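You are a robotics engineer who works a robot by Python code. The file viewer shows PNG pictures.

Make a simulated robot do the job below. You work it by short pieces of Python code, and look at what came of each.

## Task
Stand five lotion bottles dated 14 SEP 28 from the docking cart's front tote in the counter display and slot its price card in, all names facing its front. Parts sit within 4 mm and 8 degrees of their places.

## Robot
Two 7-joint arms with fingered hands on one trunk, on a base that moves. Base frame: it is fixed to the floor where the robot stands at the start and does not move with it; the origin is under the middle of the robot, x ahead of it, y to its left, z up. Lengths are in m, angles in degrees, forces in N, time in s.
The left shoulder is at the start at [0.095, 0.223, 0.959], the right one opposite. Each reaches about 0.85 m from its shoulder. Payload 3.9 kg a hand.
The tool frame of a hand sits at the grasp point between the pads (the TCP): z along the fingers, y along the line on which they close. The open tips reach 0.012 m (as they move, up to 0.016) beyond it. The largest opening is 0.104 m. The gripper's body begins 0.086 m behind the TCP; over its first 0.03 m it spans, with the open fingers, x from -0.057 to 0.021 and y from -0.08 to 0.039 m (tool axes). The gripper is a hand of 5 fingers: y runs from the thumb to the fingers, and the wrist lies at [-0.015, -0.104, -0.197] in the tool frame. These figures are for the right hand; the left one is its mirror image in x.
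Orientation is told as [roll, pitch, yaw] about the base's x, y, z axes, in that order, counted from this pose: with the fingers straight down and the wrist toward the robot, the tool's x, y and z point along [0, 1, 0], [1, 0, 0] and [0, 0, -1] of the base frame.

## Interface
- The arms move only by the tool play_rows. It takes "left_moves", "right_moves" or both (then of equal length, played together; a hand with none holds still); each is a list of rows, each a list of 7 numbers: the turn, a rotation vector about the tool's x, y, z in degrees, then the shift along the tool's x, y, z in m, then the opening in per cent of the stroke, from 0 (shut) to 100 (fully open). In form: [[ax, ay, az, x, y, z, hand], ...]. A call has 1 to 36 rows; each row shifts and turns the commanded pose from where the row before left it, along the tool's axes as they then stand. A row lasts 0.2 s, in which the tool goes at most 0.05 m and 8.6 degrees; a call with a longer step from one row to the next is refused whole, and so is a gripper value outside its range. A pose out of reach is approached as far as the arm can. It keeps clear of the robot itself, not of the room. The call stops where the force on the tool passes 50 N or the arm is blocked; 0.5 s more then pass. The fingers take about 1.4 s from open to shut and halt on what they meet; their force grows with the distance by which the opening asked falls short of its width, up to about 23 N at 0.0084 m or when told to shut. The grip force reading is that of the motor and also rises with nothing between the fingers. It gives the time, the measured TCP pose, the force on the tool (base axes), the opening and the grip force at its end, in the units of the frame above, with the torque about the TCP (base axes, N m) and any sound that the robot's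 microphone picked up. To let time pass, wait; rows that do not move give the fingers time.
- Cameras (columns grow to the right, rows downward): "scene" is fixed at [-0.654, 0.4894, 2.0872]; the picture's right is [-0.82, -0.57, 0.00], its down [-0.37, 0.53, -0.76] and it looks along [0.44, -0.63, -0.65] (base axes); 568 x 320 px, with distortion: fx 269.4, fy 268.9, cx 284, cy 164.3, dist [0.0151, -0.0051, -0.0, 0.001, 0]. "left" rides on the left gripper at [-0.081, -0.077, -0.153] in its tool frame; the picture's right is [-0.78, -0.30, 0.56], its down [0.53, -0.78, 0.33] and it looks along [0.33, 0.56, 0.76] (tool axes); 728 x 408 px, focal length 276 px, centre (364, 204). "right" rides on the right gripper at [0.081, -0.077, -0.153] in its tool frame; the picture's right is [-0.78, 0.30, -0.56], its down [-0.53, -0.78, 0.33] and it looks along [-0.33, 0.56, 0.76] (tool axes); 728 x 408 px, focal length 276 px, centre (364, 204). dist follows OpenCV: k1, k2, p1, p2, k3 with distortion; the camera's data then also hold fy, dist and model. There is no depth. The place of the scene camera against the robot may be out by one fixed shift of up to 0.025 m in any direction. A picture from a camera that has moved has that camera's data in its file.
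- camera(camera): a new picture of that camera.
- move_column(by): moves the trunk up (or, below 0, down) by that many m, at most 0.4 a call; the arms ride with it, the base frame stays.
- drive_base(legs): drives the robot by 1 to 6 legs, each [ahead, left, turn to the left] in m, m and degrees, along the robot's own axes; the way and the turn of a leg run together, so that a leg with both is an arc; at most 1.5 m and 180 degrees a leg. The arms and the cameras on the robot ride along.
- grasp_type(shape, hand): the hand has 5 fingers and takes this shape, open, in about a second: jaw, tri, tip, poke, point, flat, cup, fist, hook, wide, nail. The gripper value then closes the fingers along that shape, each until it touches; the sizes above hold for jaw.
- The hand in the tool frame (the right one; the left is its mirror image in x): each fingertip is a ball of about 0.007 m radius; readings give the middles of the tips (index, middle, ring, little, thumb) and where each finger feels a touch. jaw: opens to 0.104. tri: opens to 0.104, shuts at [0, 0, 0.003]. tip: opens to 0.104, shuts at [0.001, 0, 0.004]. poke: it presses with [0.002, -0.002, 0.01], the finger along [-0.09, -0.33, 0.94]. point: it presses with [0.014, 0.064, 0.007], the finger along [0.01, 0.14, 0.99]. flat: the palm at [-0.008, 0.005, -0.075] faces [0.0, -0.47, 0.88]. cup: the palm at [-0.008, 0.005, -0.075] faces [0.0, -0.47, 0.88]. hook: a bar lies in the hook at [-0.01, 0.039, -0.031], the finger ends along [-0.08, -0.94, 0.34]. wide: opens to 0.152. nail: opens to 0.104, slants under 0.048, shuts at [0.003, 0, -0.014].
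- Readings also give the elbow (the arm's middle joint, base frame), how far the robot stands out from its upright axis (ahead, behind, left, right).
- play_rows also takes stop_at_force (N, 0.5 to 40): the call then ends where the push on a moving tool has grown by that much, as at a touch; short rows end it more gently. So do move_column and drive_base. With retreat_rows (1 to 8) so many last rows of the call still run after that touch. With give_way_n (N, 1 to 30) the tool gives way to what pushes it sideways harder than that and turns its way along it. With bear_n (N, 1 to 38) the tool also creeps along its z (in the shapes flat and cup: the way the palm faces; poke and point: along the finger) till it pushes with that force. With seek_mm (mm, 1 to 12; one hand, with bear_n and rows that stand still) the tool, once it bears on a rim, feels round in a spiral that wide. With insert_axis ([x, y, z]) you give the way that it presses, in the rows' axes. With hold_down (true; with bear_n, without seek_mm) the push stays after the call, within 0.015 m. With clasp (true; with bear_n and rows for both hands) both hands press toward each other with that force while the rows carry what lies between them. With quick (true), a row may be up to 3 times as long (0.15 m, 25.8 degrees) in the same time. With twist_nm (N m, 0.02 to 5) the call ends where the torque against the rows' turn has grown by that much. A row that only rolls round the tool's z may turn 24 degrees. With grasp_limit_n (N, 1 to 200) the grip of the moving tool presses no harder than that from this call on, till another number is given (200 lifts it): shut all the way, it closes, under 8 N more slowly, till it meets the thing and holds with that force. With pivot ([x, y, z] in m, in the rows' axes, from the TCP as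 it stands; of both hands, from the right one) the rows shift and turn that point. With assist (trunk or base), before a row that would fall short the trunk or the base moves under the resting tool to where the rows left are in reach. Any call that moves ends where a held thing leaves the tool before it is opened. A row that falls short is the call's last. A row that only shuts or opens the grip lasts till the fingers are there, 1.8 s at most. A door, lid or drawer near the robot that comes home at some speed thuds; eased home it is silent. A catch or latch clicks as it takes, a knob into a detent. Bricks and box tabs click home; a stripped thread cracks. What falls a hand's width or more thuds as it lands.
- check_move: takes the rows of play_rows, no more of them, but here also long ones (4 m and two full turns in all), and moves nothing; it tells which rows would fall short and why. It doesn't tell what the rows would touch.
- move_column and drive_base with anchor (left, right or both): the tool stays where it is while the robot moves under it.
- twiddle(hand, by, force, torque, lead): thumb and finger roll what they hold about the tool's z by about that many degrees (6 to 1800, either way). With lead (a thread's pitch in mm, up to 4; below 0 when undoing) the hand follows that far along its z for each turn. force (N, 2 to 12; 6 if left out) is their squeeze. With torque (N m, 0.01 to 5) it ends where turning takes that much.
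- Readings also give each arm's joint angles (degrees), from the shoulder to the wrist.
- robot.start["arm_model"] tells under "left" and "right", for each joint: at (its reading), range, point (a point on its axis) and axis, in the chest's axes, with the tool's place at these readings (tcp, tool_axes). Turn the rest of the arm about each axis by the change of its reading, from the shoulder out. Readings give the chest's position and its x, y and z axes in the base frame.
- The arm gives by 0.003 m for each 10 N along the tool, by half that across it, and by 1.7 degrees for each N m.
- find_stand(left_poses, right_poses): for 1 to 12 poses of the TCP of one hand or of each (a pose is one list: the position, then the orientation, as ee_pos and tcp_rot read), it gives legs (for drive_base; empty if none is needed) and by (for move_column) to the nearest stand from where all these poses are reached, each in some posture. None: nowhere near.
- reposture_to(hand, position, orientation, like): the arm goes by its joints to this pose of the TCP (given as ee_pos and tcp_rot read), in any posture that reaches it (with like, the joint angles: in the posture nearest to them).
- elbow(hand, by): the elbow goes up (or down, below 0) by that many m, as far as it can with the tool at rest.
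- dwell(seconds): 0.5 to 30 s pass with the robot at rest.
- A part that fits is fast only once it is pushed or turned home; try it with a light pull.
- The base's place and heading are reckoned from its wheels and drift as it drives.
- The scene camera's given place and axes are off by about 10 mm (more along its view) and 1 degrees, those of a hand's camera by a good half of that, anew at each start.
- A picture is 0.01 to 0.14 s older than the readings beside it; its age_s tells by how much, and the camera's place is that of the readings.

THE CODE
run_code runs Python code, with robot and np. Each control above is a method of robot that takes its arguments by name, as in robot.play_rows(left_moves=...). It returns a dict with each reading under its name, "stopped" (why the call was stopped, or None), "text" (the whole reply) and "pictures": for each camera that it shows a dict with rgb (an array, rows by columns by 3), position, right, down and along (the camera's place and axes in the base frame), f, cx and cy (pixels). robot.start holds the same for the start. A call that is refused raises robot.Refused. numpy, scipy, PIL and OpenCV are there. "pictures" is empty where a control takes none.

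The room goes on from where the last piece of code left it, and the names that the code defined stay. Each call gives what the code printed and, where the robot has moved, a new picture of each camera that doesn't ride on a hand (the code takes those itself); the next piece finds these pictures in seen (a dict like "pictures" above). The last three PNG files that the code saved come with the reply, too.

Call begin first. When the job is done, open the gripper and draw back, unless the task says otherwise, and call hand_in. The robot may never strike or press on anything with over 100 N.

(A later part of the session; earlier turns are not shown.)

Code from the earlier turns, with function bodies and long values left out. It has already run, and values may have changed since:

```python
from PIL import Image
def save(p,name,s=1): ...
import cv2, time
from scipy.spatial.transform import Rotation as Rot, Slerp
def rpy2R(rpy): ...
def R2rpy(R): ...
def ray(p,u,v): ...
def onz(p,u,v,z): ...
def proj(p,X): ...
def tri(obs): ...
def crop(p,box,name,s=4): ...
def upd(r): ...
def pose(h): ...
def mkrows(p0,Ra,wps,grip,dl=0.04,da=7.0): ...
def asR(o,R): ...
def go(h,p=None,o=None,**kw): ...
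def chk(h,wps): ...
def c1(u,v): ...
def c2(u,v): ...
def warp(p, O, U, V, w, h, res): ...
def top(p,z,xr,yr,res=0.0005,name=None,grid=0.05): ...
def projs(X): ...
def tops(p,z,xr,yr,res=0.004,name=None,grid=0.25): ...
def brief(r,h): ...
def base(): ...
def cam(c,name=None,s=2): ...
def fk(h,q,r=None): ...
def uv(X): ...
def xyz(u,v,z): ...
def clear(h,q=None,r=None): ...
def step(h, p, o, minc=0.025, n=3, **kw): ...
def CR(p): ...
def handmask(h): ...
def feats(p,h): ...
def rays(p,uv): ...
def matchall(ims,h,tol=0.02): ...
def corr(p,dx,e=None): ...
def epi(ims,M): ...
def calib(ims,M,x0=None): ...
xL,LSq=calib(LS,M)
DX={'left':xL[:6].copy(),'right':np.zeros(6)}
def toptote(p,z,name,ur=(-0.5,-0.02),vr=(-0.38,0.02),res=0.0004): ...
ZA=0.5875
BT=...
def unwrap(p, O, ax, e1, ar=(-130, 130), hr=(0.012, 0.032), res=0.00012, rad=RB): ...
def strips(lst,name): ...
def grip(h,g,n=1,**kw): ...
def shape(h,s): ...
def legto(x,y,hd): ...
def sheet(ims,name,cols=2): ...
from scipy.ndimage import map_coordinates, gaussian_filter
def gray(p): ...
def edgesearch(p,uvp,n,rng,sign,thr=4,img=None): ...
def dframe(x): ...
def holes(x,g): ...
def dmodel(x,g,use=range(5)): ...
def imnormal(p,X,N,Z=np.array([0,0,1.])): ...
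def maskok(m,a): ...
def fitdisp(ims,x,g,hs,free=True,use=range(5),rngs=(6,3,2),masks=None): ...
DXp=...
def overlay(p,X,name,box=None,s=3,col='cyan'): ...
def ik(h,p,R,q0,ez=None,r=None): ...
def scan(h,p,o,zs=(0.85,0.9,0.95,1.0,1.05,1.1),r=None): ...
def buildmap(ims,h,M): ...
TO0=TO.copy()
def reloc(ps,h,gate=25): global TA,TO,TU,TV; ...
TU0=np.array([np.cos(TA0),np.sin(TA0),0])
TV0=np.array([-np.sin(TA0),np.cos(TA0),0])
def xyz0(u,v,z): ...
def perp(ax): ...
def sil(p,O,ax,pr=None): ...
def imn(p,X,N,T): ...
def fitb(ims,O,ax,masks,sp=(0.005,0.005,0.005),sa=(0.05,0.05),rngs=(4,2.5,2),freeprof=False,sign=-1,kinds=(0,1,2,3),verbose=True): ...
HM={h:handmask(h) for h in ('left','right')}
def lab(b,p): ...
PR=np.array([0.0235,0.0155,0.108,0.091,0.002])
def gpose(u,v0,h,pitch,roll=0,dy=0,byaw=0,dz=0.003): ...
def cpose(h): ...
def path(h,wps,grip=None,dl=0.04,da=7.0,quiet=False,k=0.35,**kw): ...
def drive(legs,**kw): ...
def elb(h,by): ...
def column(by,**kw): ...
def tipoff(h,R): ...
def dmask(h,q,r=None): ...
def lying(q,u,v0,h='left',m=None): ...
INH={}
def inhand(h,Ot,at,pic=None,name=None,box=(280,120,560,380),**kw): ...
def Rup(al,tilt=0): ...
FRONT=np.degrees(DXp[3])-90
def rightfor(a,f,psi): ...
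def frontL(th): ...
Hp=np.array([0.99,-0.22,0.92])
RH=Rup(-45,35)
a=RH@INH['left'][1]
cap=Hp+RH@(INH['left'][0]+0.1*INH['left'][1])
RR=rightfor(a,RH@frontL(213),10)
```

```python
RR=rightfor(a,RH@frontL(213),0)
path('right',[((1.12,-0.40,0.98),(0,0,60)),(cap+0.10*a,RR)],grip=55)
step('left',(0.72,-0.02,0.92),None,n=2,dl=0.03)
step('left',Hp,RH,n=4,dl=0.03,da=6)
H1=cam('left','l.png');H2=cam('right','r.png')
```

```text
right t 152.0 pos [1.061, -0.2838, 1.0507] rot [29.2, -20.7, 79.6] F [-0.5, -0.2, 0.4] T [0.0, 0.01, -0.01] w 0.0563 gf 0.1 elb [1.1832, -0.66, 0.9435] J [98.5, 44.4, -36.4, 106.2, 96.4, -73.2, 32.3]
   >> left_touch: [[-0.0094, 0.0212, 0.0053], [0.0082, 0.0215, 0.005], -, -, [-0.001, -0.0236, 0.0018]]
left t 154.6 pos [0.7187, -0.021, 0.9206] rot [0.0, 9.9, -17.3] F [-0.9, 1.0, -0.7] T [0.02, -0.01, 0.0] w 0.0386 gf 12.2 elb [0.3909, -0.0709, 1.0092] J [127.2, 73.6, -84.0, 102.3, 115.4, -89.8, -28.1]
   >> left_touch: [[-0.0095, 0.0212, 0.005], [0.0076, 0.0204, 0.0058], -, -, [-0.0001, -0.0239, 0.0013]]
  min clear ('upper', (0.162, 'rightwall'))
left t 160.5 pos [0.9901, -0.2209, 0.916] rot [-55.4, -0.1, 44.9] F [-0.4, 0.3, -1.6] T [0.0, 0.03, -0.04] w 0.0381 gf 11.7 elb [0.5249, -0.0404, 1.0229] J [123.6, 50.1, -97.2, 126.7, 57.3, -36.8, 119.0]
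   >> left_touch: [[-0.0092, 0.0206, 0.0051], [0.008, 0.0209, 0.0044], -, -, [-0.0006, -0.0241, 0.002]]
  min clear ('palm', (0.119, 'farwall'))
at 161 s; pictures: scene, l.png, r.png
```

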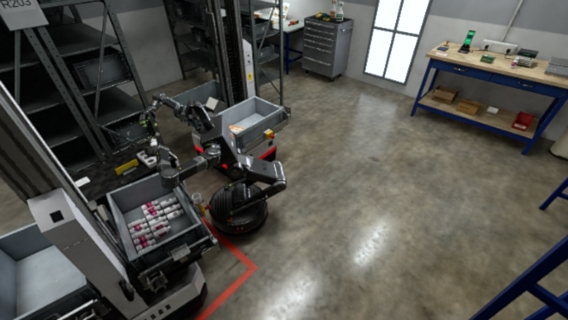

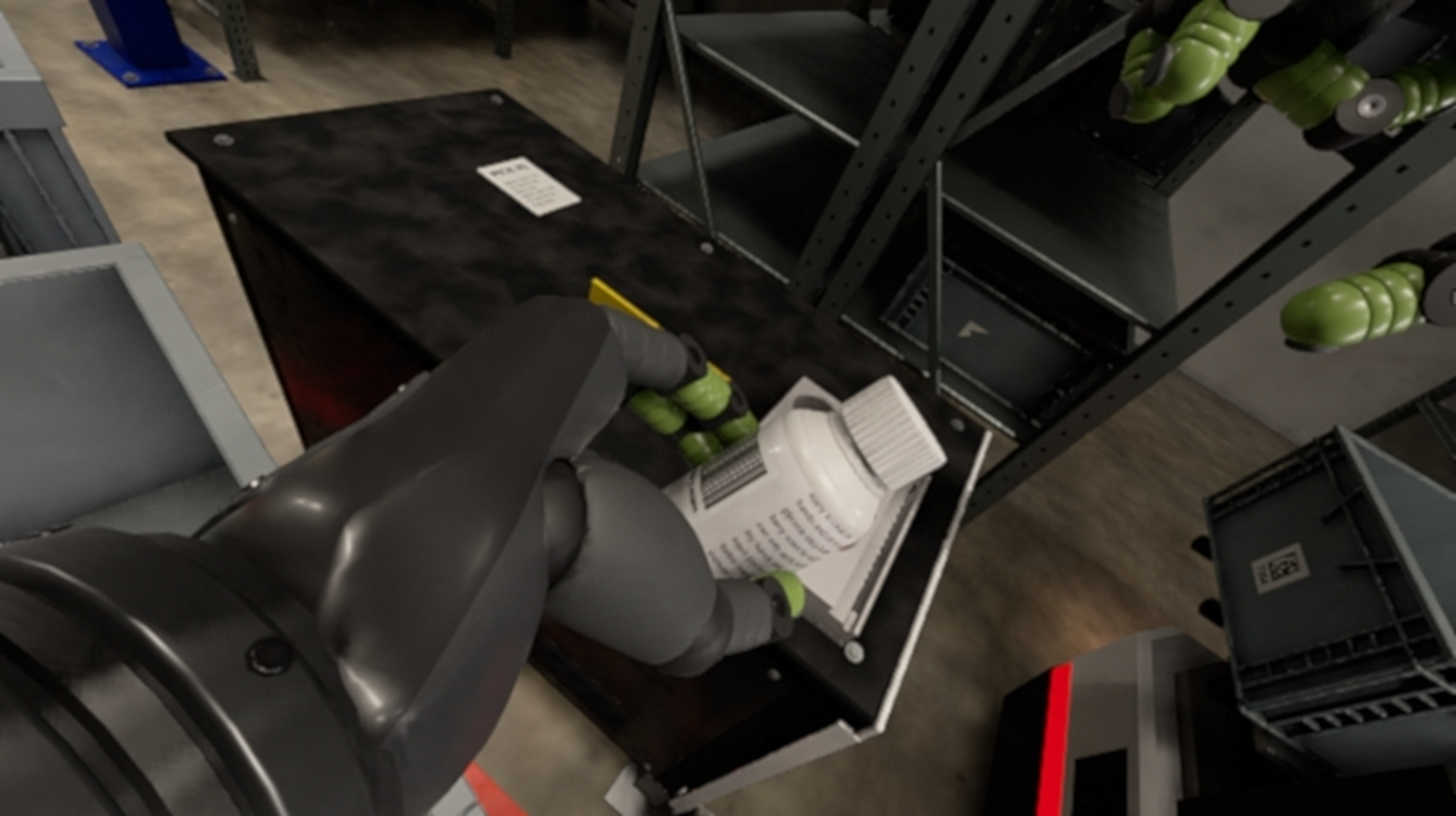

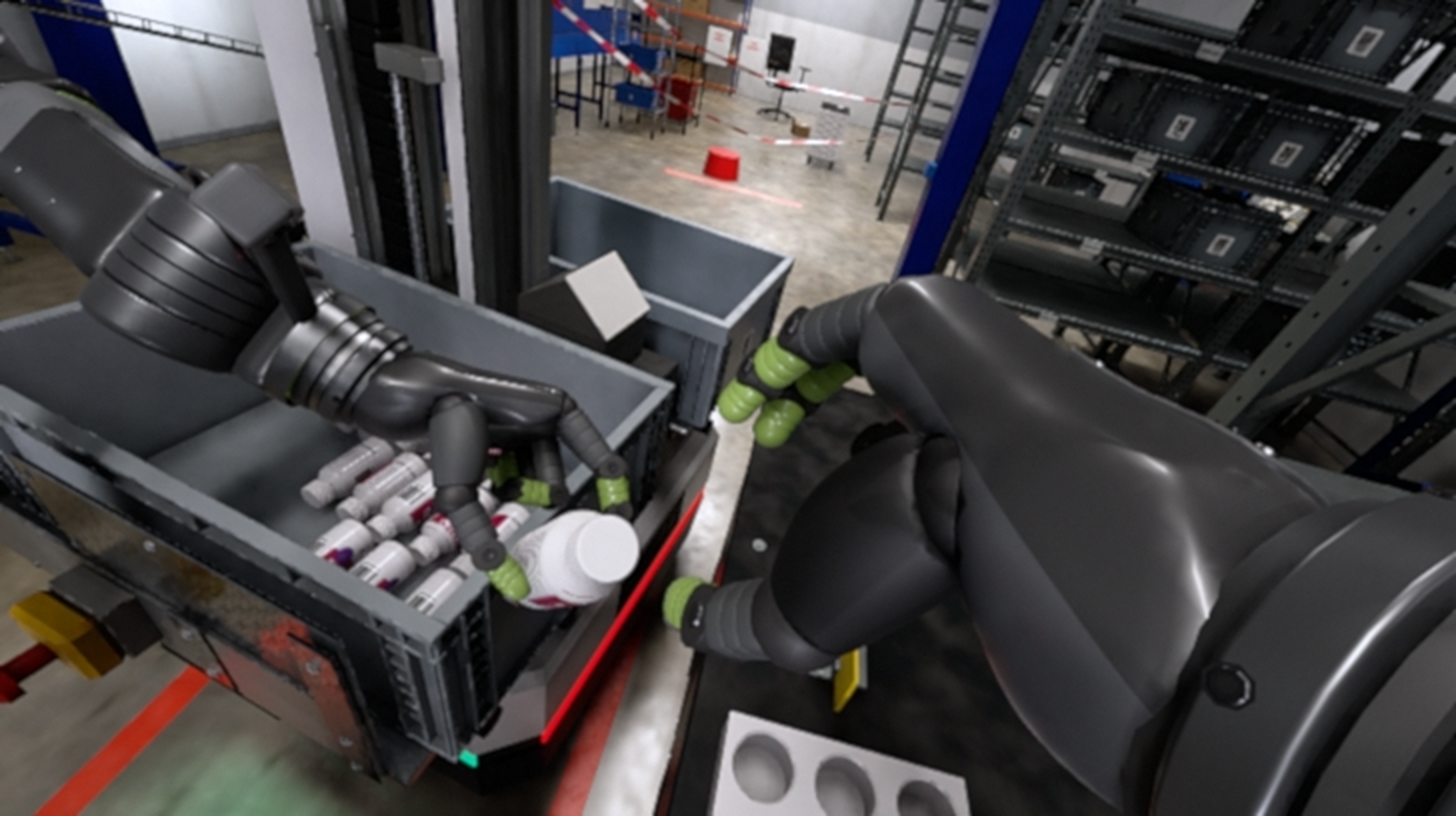

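```python
def both(hold,pics=None,name='c.png',**kw):
    pics=pics or {h:cam(h) for h in ('left','right')}
    qs={h:corr(pics[h],DX[h]) for h in pics};p,R=pose(hold);Ot,at=INH[hold]
    O,a,_=fitb(list(qs.values()),p+R@Ot,R@at,[dmask(h,qs[h]) for h in qs],**kw)
    out=[]
    for h,q in qs.items():
        c=proj(q,O+0.055*a)[0].astype(int);overlay(q,sil(q,O,a)[0],name,(c[0]-90,c[1]-90,c[0]+90,c[1]+90),4);out.append(np.array(Image.open(name)))
    Image.fromarray(np.hstack(out)).save(name)
    INH[hold]=(R.T@(O-p),R.T@a);print('in',hold,INH[hold],'world',O,a);return O,a,qs
O,a,qs=both('left',{'left':H1,'right':H2},sp=(0.003,)*3,sa=(0.03,0.03))
print(O+0.108*a,tri([(qs['left'],919/2,418/2),(qs['right'],608/2,547/2)]))
```

```text
bottle n [31, 71] rms 0.41 sd [0.2249 0.2028 0.1818 0.2431 0.3266]
in left (array([ 0.0407, -0.0018, -0.    ]), array([-0.9996, -0.0011,  0.0293])) world [ 0.9725 -0.2057  0.8825] [ 0.4159 -0.4209  0.8062]
[ 1.0174 -0.2512  0.9696] (array([ 1.0165, -0.2505,  0.97  ]), array([0.0008, 0.0008]))
at 161 s; pictures: c.png
```

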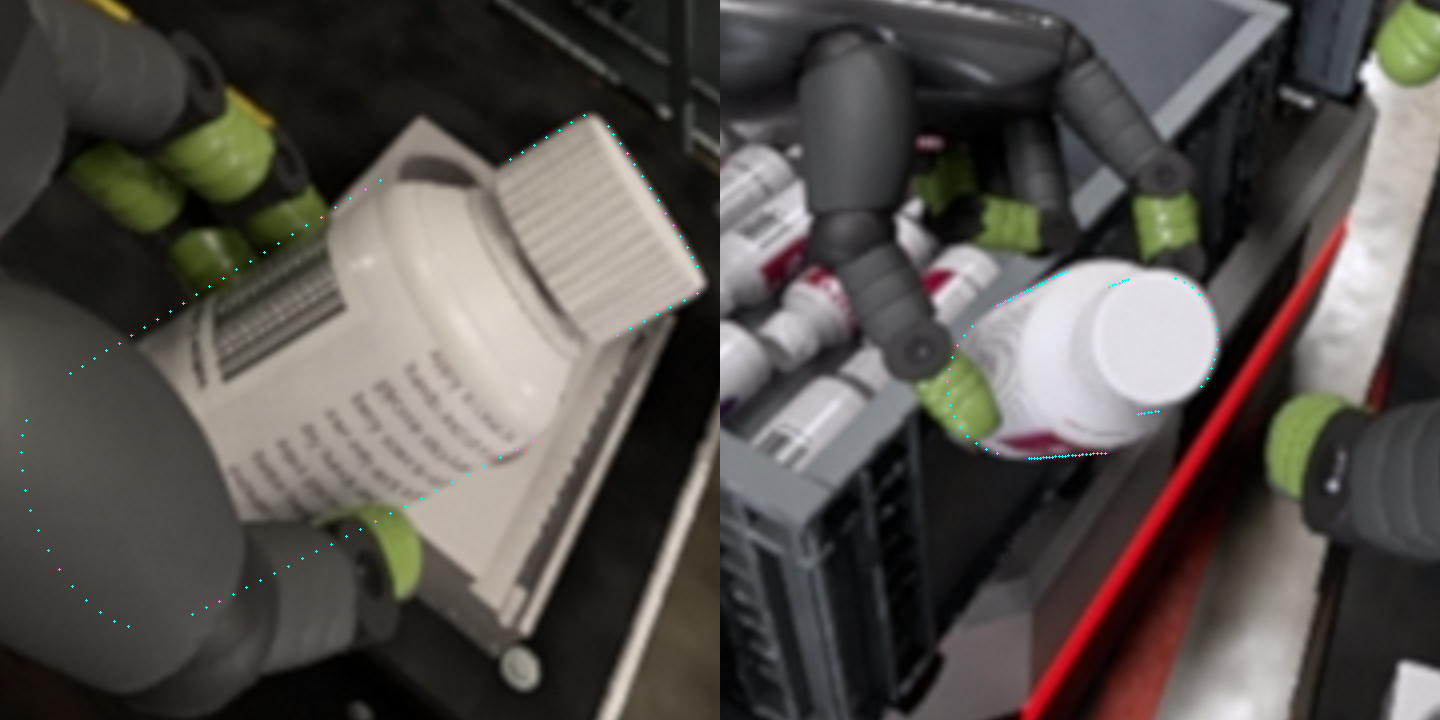

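```python
pL,RL=pose('left');RR=rightfor(a,RL@frontL(213),0)
go('right',O+0.135*a,RR,dl=0.02,grip=48)
O,a,qs=both('left',sp=(0.002,)*3,sa=(0.02,0.02))
RR=rightfor(a,RL@frontL(213),0)
go('right',O+0.1035*a,RR,dl=0.006,stop_at_force=4)
p,R=pose('right');print('cap in right',R.T@(O+0.1035*a-p))
H3=cam('left');crop(H3,(320,80,620,340),'l.png',4)
```

```text
right t 162.4 pos [1.0316, -0.2649, 0.9907] rot [29.3, -22.1, 79.0] F [0.0, 0.1, -0.1] T [0.01, 0.0, -0.01] w 0.0505 gf 0.1 elb [1.1779, -0.6622, 0.91] J [91.0, 44.4, -39.5, 115.4, 87.6, -65.3, 37.3]
   >> left_touch: [[-0.0089, 0.0206, 0.0057], [0.0076, 0.0212, 0.0041], -, -, [-0.0006, -0.0242, 0.0024]]
bottle n [32, 57] rms 0.33 sd [0.1964 0.1879 0.1665 0.2198 0.3341]
in left (array([ 0.0408, -0.0015,  0.0007]), array([-0.9998, -0.0068,  0.0186])) world [ 0.9732 -0.2056  0.8817] [ 0.4058 -0.4188  0.8124]
right t 164.3 pos [1.0147, -0.2488, 0.9658] rot [28.9, -22.4, 78.7] F [-0.2, 0.9, 0.2] T [0.03, 0.03, 0.0] w 0.0505 gf 0.1 elb [1.1743, -0.6544, 0.8964] J [88.6, 42.5, -42.1, 118.4, 81.2, -62.8, 40.9]
   >> left_touch: [[-0.0092, 0.0212, 0.0039], [0.008, 0.0217, 0.0035], -, -, [-0.0008, -0.0241, 0.0022]]
cap in right [-0.0005 -0.     -0.0003]
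at 164 s; pictures: scene, c.png, l.png
```

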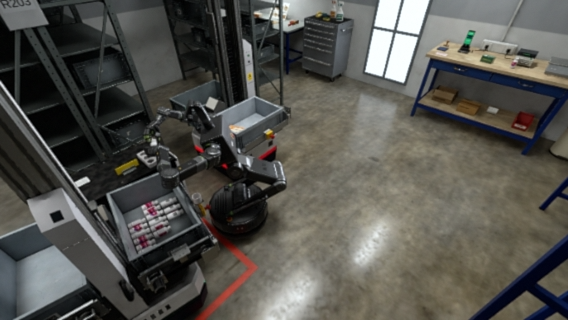

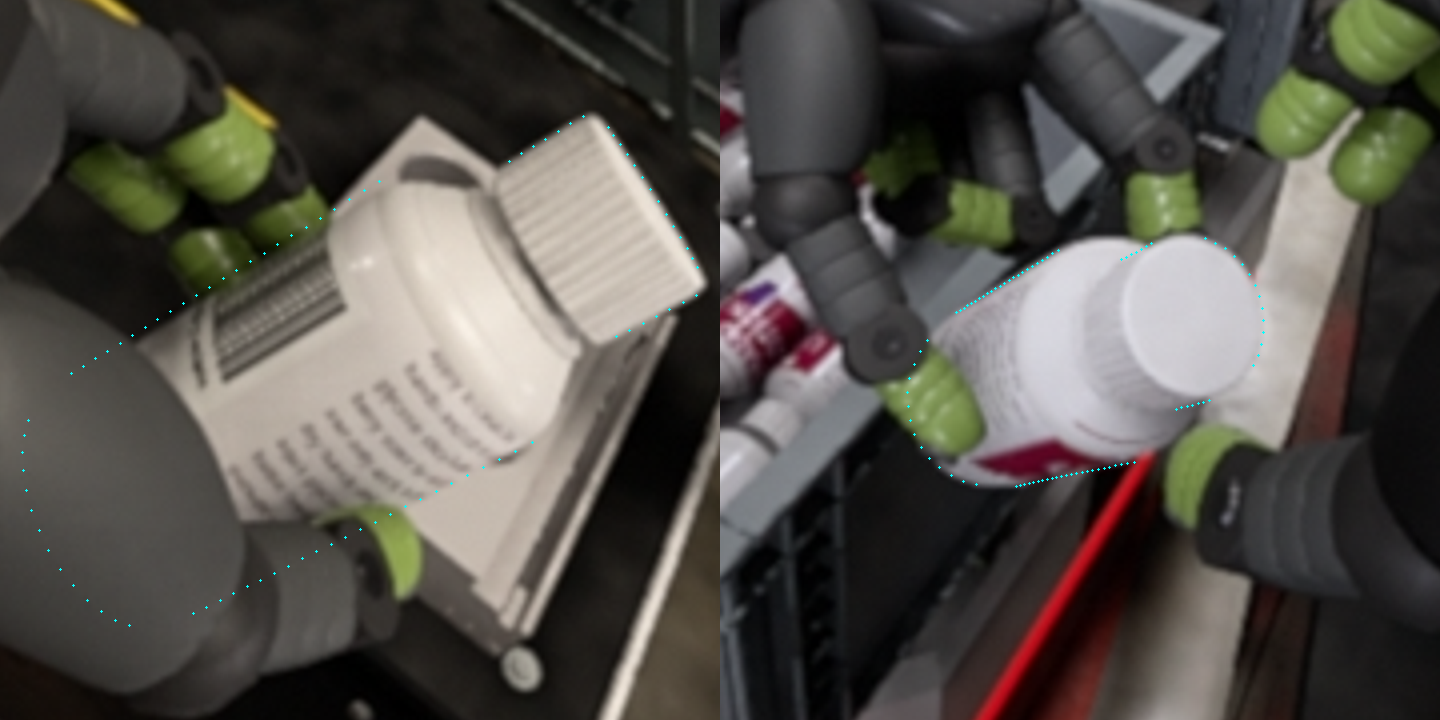

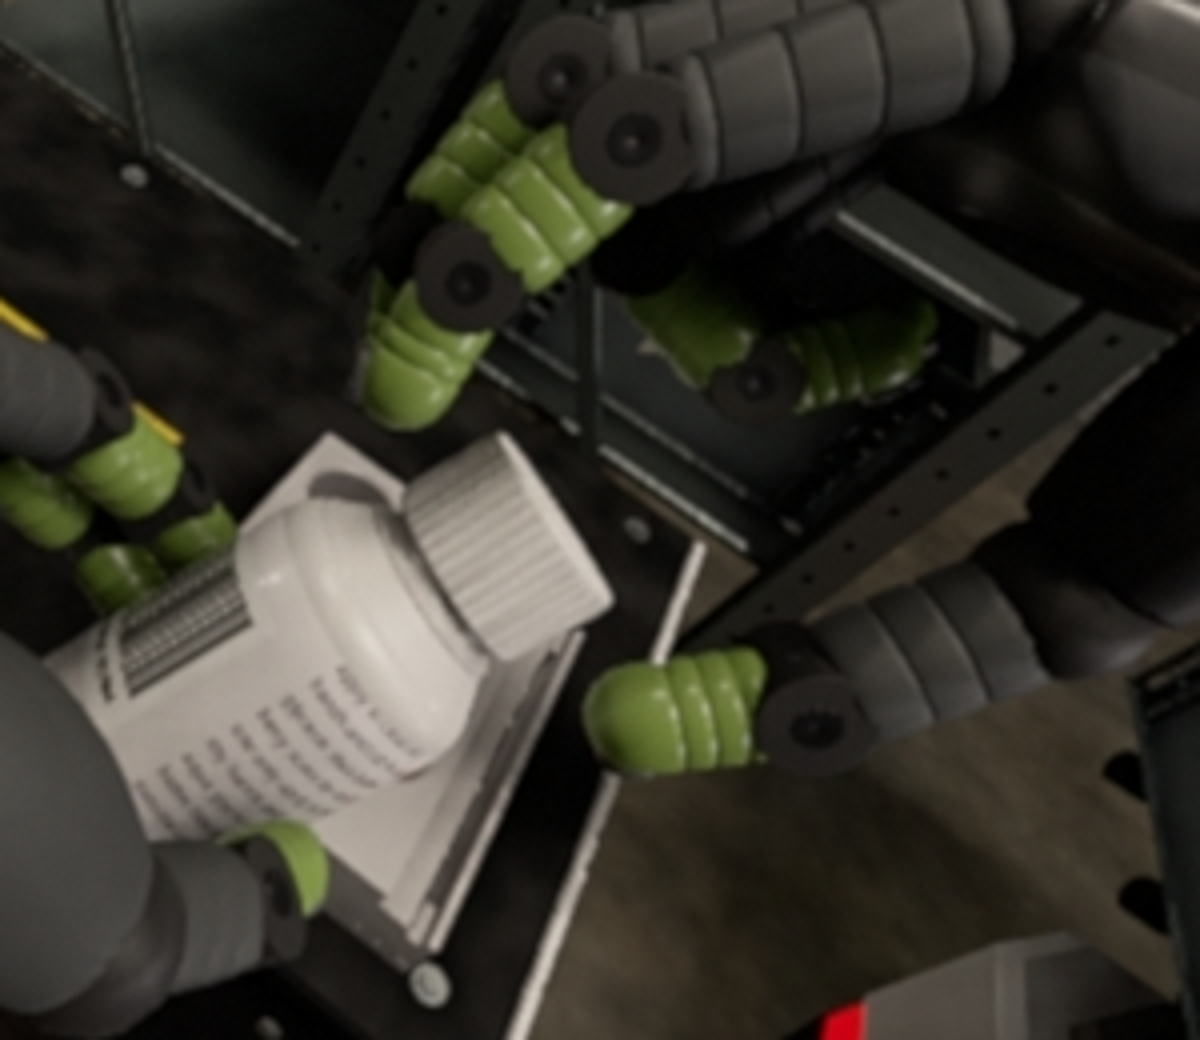

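```python
go('right',O+0.1025*a,RR,quiet=True)
r=grip('right',0,grasp_limit_n=14);brief(r,'right');print(r['right_fingertips'],r['left_contact_force'])
H4=cam('left');crop(H4,(320,80,620,340),'l.png',3)
```

```text
right t 166.4 pos [1.0147, -0.2483, 0.9655] rot [28.9, -22.4, 78.7] F [-1.4, -0.3, -0.8] T [0.03, 0.05, 0.03] w 0.0259 gf 9.7 elb [1.1743, -0.6544, 0.8964] J [88.6, 42.4, -42.2, 118.4, 81.1, -62.8, 40.9]
   >> left_mean force: [-0.22, -0.15, -1.29]
   >> left_touch: [[-0.0091, 0.0208, 0.0038], [0.0077, 0.0208, 0.004], -, -, [-0.0013, -0.0243, 0.0021]]
   >> right_mean force: [0.18, -0.01, 0.16]
   >> right_touch: [[0.0041, 0.0129, 0.0028], [-0.0081, 0.0155, 0.0034], -, -, [0.0004, -0.0145, 0.0027]]
[[0.0074, 0.017, 0.0032], [-0.0087, 0.0199, 0.0043], [-0.0251, -0.0079, -0.0566], [-0.0354, -0.0077, -0.0643], [0.0004, -0.0207, 0.0027]] [0.3, -0.2, -1.2]
at 166 s; pictures: scene, l.png
```

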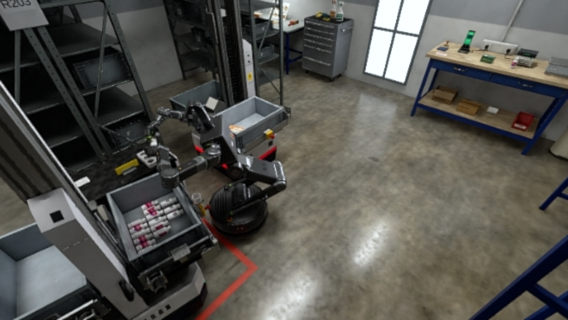

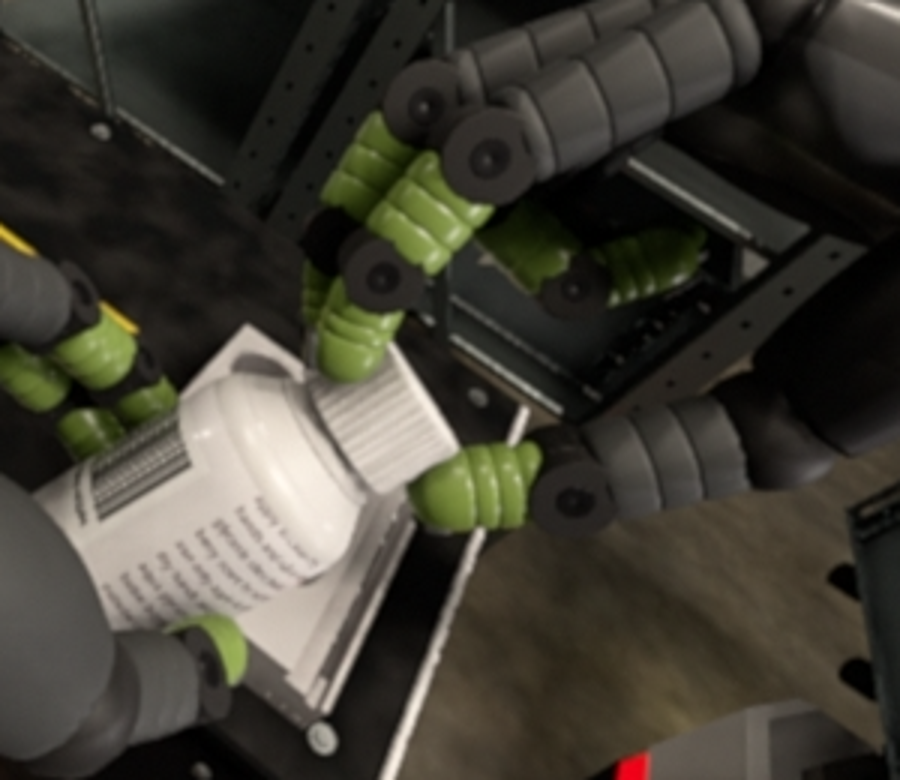

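```python
r=grip('right',0,n=3,grasp_limit_n=20);brief(r,'right')
pR,R_=pose('right');INH['right']=(R_.T@(O-pR),R_.T@a)
r=grip('left',70);brief(r,'right')
p,R=cpose('left');go('left',p-0.06*R[:,2],None,dl=0.015)
O,a,qs=both('right',sp=(0.003,)*3,sa=(0.06,0.06),rngs=(7,4,2,2))
```

```text
right t 167.4 pos [1.0139, -0.2485, 0.9652] rot [28.5, -21.9, 78.9] F [-1.2, -0.1, 1.6] T [0.03, 0.02, 0.02] w 0.0221 gf 16.9 elb [1.1753, -0.6536, 0.8972] J [89.0, 42.3, -42.3, 118.2, 81.2, -63.3, 40.8]
   >> left_mean force: [0.32, 0.26, -1.39]
   >> left_touch: [[-0.009, 0.0208, 0.0031], [0.0078, 0.0214, 0.004], -, -, [-0.0008, -0.0244, 0.0022]]
   >> right_mean force: [-0.18, -0.3, 0.32]
   >> right_touch: [[0.0059, 0.0121, 0.0046], [-0.0086, 0.0147, 0.0036], -, -, [0.0008, -0.0146, 0.003]]
right t 169.7 pos [1.0139, -0.2485, 0.9649] rot [28.5, -21.9, 78.9] F [-0.2, 0.3, 0.4] T [-0.02, -0.04, -0.02] w 0.0213 gf 17.2 elb [1.1753, -0.6536, 0.8972] J [89.0, 42.3, -42.4, 118.2, 81.2, -63.4, 40.9]
   >> left_mean force: [0.15, 0.15, -0.29]
   >> right_mean force: [-0.12, -0.08, 0.11]
   >> right_touch: [[0.0065, 0.0124, 0.0032], [-0.0077, 0.015, 0.0043], -, -, [0.0005, -0.0137, 0.0032]]
left t 171.1 pos [0.9562, -0.1871, 0.9533] rot [-55.3, 0.0, 45.0] F [0.1, -0.1, -0.4] T [0.01, -0.03, -0.02] w 0.0728 gf 0.1 elb [0.4698, -0.0484, 1.0314] J [130.1, 58.6, -97.2, 125.8, 76.5, -35.4, 101.8]
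   >> right_touch: [[0.0058, 0.0115, 0.0036], [-0.0082, 0.015, 0.0045], -, -, [0.0001, -0.0139, 0.0029]]
bottle n [40, 33] rms 0.45 sd [0.2183 0.2134 0.2364 0.3813 0.4996]
in right (array([-0.0068, -0.0043,  0.1024]), array([ 0.0522,  0.0381, -0.9979])) world [ 0.9776 -0.2098  0.8767] [ 0.3643 -0.3783  0.851 ]
at 171 s; pictures: scene, c.png
```

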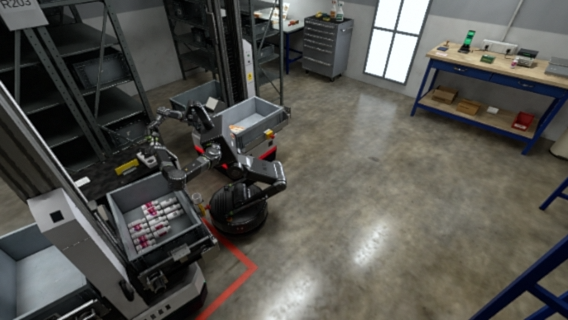

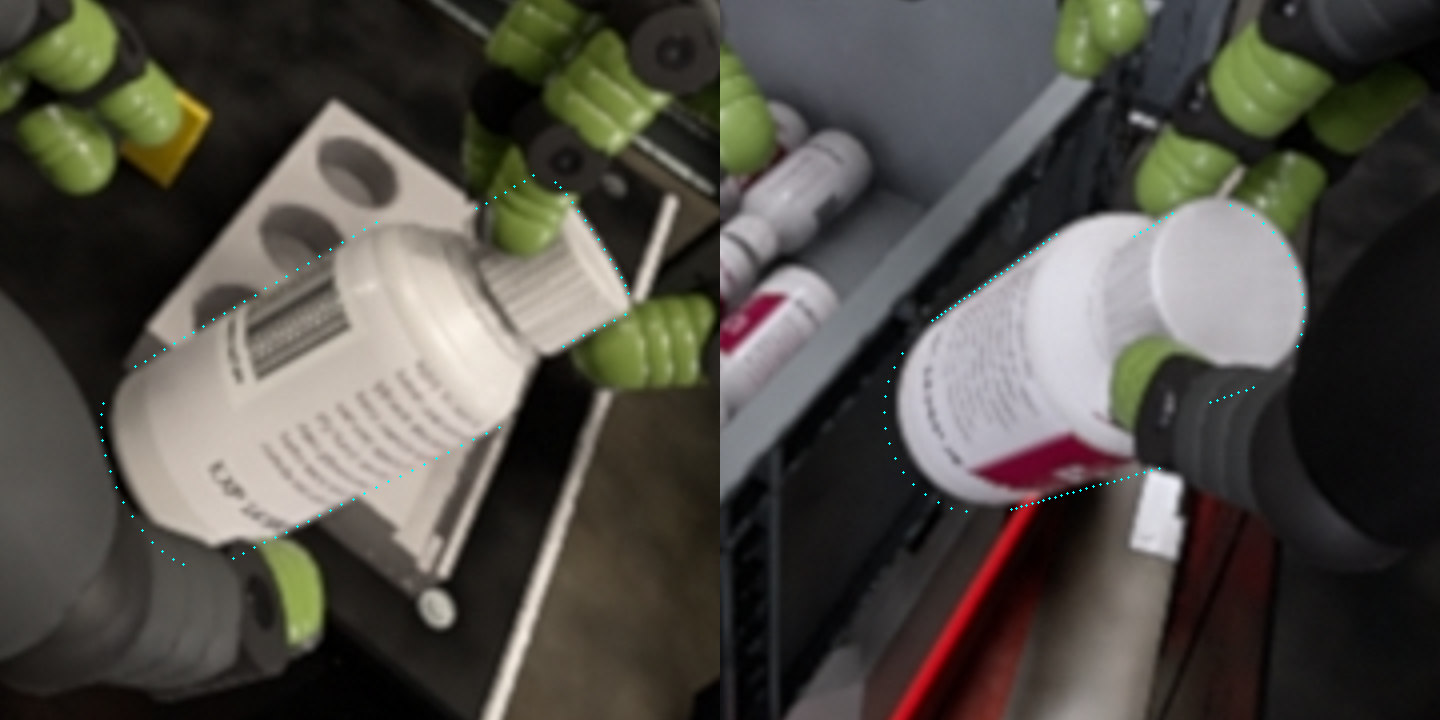

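```python
p,R=cpose('left');go('left',p-0.04*R[:,2]+[-0.02,0.04,0],None,dl=0.03,quiet=True)
go('right',(1.12,-0.28,0.93),(0,0,10),dl=0.03,da=6)
step('left',(1.03,-0.13,0.87),(0,-25,-5),n=3)
O,a,qs=both('right',sp=(0.003,)*3,sa=(0.06,0.06),rngs=(7,4,2,2),kinds=(0,3))
save(qs['left'],'l.png',2)
```

```text
right t 175.5 pos [1.1205, -0.2798, 0.9305] rot [-0.2, -0.1, 9.9] F [0.2, -0.2, 0.0] T [0.02, -0.01, -0.01] w 0.021 gf 17.4 elb [1.1497, -0.5791, 1.0724] J [127.9, 29.1, -86.4, 101.6, 74.1, -109.7, 100.5]
   >> right_touch: [[0.005, 0.0129, 0.0032], [-0.0077, 0.0147, 0.0038], -, -, [0.0001, -0.0138, 0.0028]]
left t 179.4 pos [1.0299, -0.1278, 0.8712] rot [0.0, -25.0, -5.0] F [-0.3, -0.3, 0.2] T [0.01, -0.02, -0.02] w 0.0728 gf 0.0 elb [0.5549, -0.0375, 1.0232] J [123.0, 44.5, -101.7, 106.6, 79.1, -26.1, 24.1]
   >> right_touch: [[0.0052, 0.0108, 0.0032], [-0.0087, 0.0157, 0.0033], -, -, [-0.0012, -0.0142, 0.0038]]
  min clear ('palm', (0.111, 'farwall'))
bottle n [52, 5] rms 0.34 sd [0.912  0.3923 0.3503 0.8715 2.0336]
in right (array([-0.0027, -0.002 ,  0.1063]), array([-0.0172,  0.0092, -0.9998])) world [ 1.1188 -0.2833  0.8245] [ 0.0134 -0.0133  0.9998]
at 179 s; pictures: scene, c.png, l.png
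```

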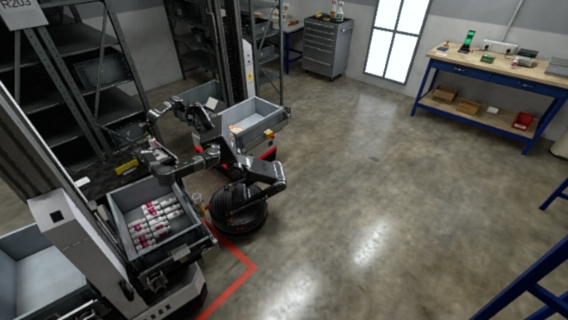

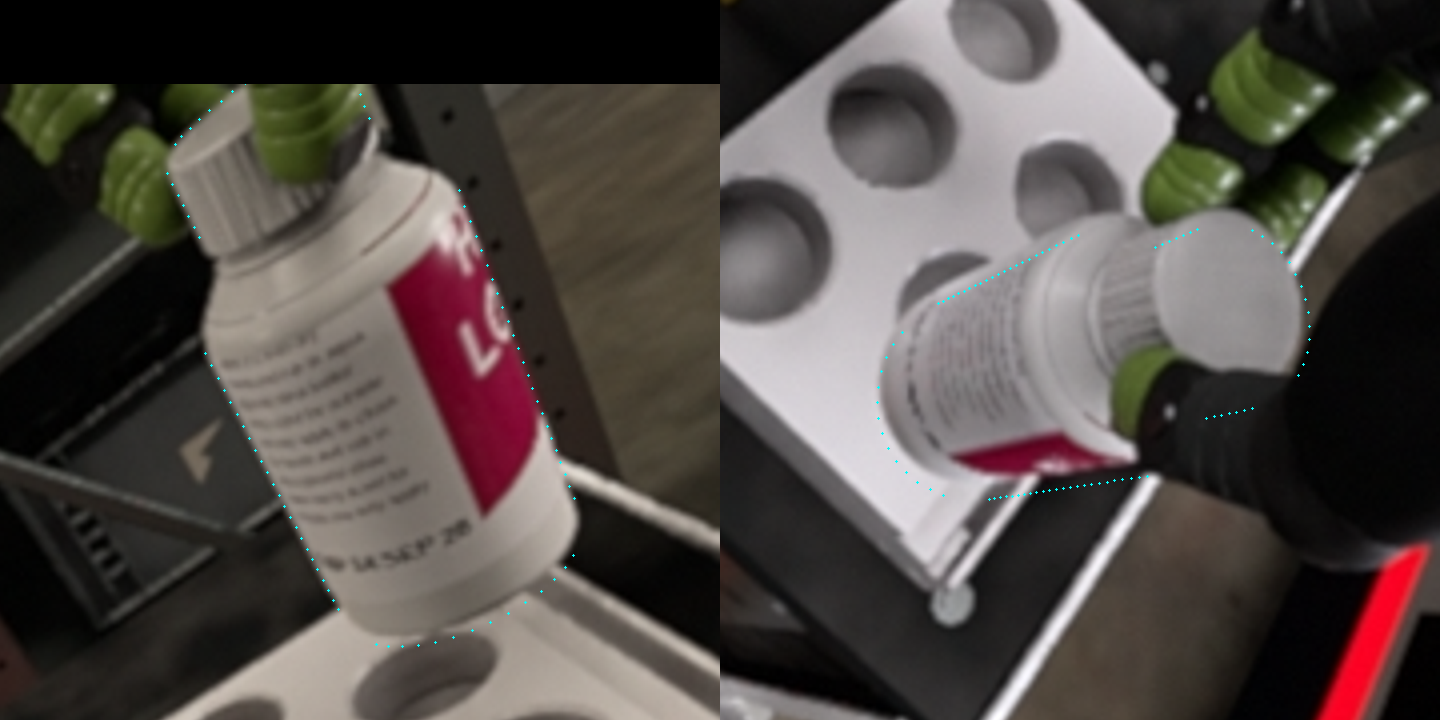

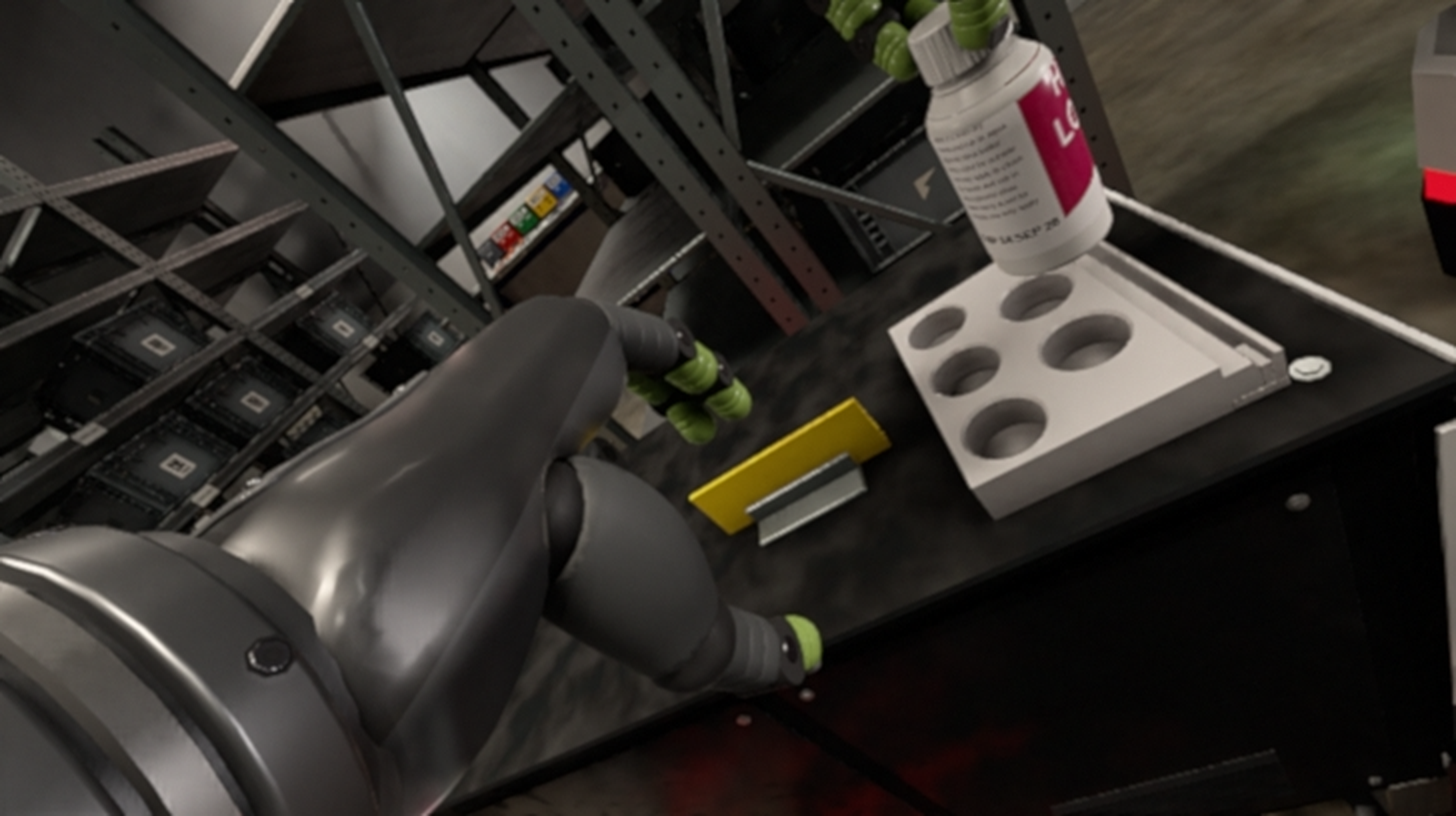

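```python
def sil(p,O,ax,pr=None):
    pr=PR if pr is None else pr
    C=p['position'];w=C-O;hc=w@ax;wp=w-hc*ax;D=np.linalg.norm(wp);e1=wp/D;e2=np.cross(ax,e1);X=[];N=[];T=[];K=[]
    for k,(r,hs) in enumerate(((pr[0],np.linspace(0.009,0.072,24)),(pr[1],np.linspace(pr[3]+0.002,pr[2]-0.002,7)))):
        c=min(1,r/D);s=np.sqrt(1-c*c)
        for sg in (-1,1):
            n=c*e1+sg*s*e2
            for h in hs: X.append(O+h*ax+r*n);N.append(n);T.append(ax);K.append(k)
    for k,(r,h,sg,fl) in ((2,(pr[0],0,-1,pr[4])),(3,(pr[1],pr[2],1,0.001))):
        far=(hc-h)*sg>0
        for t in np.linspace(-1,1,14):
            n=(np.cos(t)*e1+np.sin(t)*e2)*(-1 if far else 1);c0=O+(h-sg*fl)*ax+(r-fl)*n;d=c0-C
            m=(d@ax)*n-(d@n)*ax;m/=np.linalg.norm(m);m*=np.sign(m@(n+sg*ax))
            X.append(c0+fl*m);N.append(m);T.append(np.cross(ax,n));K.append(k)
    return np.array(X),np.array(N),np.array(T),np.array(K)
PR=np.array([0.0233,0.0155,0.108,0.091,0.004])
go('right',(1.12,-0.38,0.90),(0,0,10),dl=0.03)
go('left',(1.05,-0.22,0.88),(0,-25,-10),dl=0.03)
INH['right']=(np.array([-0.002,0,0.1025]),np.array([0,0,-1.]))
pics={h:cam(h) for h in ('left','right')}
O,a,qs=both('right',pics,sp=(0.003,)*3,sa=(0.06,0.06),rngs=(6,4,2,2))
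print(fitb([qs['left'],qs['right']],O,a,[dmask(h,qs[h]) for h in qs],freeprof=True,rngs=(3,2,2)))
```

```text
right t 180.8 pos [1.1201, -0.3803, 0.9013] rot [0.3, -0.1, 10.0] F [-0.1, 0.4, -0.5] T [-0.02, -0.03, -0.01] w 0.0209 gf 20.0 elb [1.1614, -0.6804, 1.0839] J [135.6, 45.7, -95.9, 123.5, 79.5, -104.2, 107.3]
   >> right_touch: [[0.0056, 0.0113, 0.0027], [-0.0088, 0.0143, 0.0039], -, -, [-0.0019, -0.0136, 0.0026]]
left t 182.3 pos [1.0542, -0.2219, 0.8806] rot [-0.1, -24.8, -10.0] F [1.0, -0.7, -0.3] T [-0.01, 0.02, 0.0] w 0.0728 gf 0.1 elb [0.6063, -0.0473, 1.0286] J [120.2, 35.7, -97.0, 111.1, 66.1, -31.1, 39.7]
   >> right_touch: [[0.0051, 0.0103, 0.0036], [-0.0085, 0.0146, 0.0039], -, -, [-0.0007, -0.0147, 0.0028]]
bottle n [24, 54] rms 0.47 sd [0.6549 0.4016 0.5106 0.5257 0.8607]
in right (array([0.    , 0.0008, 0.1063]), array([ 0.0081, -0.0344, -0.9994])) world [ 1.1211 -0.3796  0.7949] [-0.0364 -0.0017  0.9993]
bottle n [22, 53] rms 0.36 sd [1.0364 0.6607 0.8982 0.7383 1.1862]
(array([ 1.1209, -0.3795,  0.7957]), array([-0.0146, -0.0168,  0.9998]), array([0.0236, 0.0163, 0.106 , 0.091 , 0.004 ]))
at 182 s; pictures: scene, c.png
```

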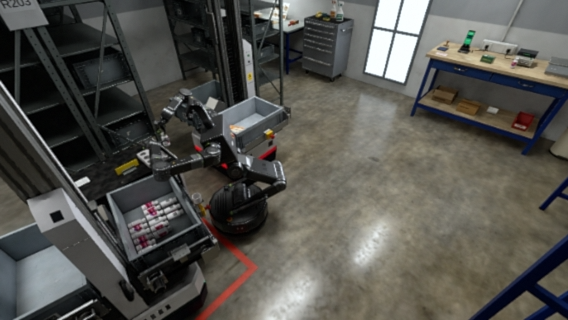

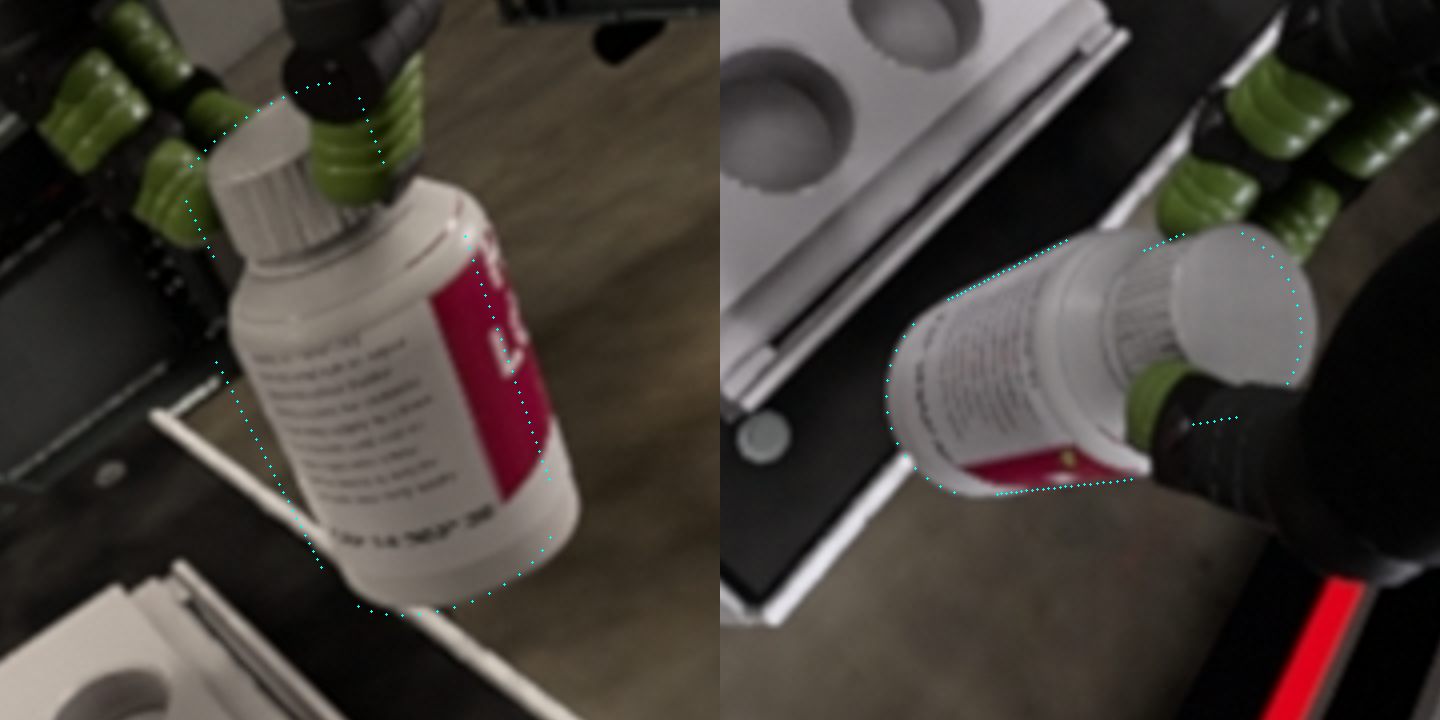

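```python
RB=0.0233
TH=np.arange(0,360,0.5);HH=np.arange(0.008,0.0765,0.0002)   # texture grid, angle 0 = name's middle
def bpts(O,ax,f,th=TH,hh=HH):
    e2=np.cross(ax,f);N=np.cos(np.radians(th))[:,None]*f+np.sin(np.radians(th))[:,None]*e2
    return O+hh[:,None,None]*ax+RB*N[None],N
def sample(p,O,ax,f,mask=None,others=()):
    X,N=bpts(O,ax,f);q=proj(p,X.reshape(-1,3)).reshape(len(HH),len(TH),2).astype(np.float32)
    im=cv2.remap(p['rgb'].astype(np.float32),q[...,0]-0.5,q[...,1]-0.5,cv2.INTER_CUBIC)
    d=p['position']-X;dn=np.linalg.norm(d,axis=-1);c=(d*N[None]).sum(-1)/dn
    ok=(c>0.3)&(q[...,0]>2)&(q[...,0]<726)&(q[...,1]>2)&(q[...,1]<406)
    if mask is not None: ok&=maskok(mask,q.reshape(-1,2)).reshape(ok.shape)
    for O2,a2 in others:
        w=X-O2;wp=w-(w@a2)[...,None]*a2;dp=d-(d@a2)[...,None]*a2;t=np.clip(-(wp*dp).sum(-1)/(dp*dp).sum(-1),0,1)
        hh=(w+t[...,None]*d)@a2;ok&=~((np.linalg.norm(wp+t[...,None]*dp,axis=-1)<RB+0.001)&(hh>-0.003)&(hh<0.11))
    res=np.linalg.norm(np.gradient(q,axis=1),axis=-1)
    return im,ok,res
def nrm(im,ok):
    # green against the local white, red panel and print come out dark
    mx=im.max(-1);w=ok.astype(float);red=(im[...,0]-im[...,1])/(mx+8)
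    wv=w*(red<0.25);g=im[...,1]
    loc=gaussian_filter(g*wv,(40,8),mode=('nearest','wrap'))/(gaussian_filter(wv,(40,8),mode=('nearest','wrap'))+1e-6)
    return np.clip(g/(loc+1e-3),0,1.15),np.clip(red,0,1)
BP={}
for b in BT:
    if b[0]=='A': continue
    O_,a_,_=fitb([LSq[i] for i in (1,3,4,5,8,9,10)],xyz0(BT[b][0],BT[b][1]-0.002,ZA),-TV0,[HM['left']]*9,sp=(0.003,0.003,0.0005),sa=(0.03,0.003),verbose=False,kinds=(0,1,3))
    BP[b]=(O_,a_);print(b,np.round([(O_-TO0)@TU0,(O_-TO0)@TV0,O_[2],np.degrees(np.arctan2(a_@TU0,-a_@TV0))],4))
def fdir(a,deg):
    z=np.array([0,0,1.]);z=z-(z@a)*a;z/=np.linalg.norm(z);return Rot.from_rotvec(a*np.radians(deg)).apply(z)
FA={'B1':141,'B2':139,'B3':105,'B4':233,'B5':-47,'B6':75,'B7':44,'C1':262,'C2':229,'C3':229}
out=[]
for b,i in (('B1',5),('B3',4),('B6',4),('B7',4),('B5',4),('C1',4)):
    im,ok,res=sample(LSq[i],*BP[b],fdir(BP[b][1],FA[b]),HM['left'],[BP[k] for k in BP if k!=b])
    out.append(np.roll(np.clip(im*ok[...,None]*1.3,0,255).astype(np.uint8)[::-1],240,1))
Image.fromarray(np.vstack([np.hstack(out[i:i+2]) for i in (0,2,4)])).save('lab.png')
```

```text
B1 [-0.3984 -0.1257  0.5863 -0.2926]
B2 [-0.338  -0.1239  0.5869  0.574 ]
B3 [-0.2806 -0.1245  0.5873  0.1279]
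B4 [-0.23   -0.1286  0.5872 -1.8639]
B5 [-0.168  -0.1291  0.5867 -1.1266]
B6 [-0.11   -0.1275  0.5868 -0.632 ]
B7 [-0.0584 -0.1293  0.5873 -1.5853]
C1 [-0.2466 -0.2422  0.5871 -0.9955]
C2 [-0.1864 -0.2435  0.5871  0.5026]
C3 [-0.1091 -0.2447  0.587  -0.392 ]
at 182 s; pictures: lab.png
```

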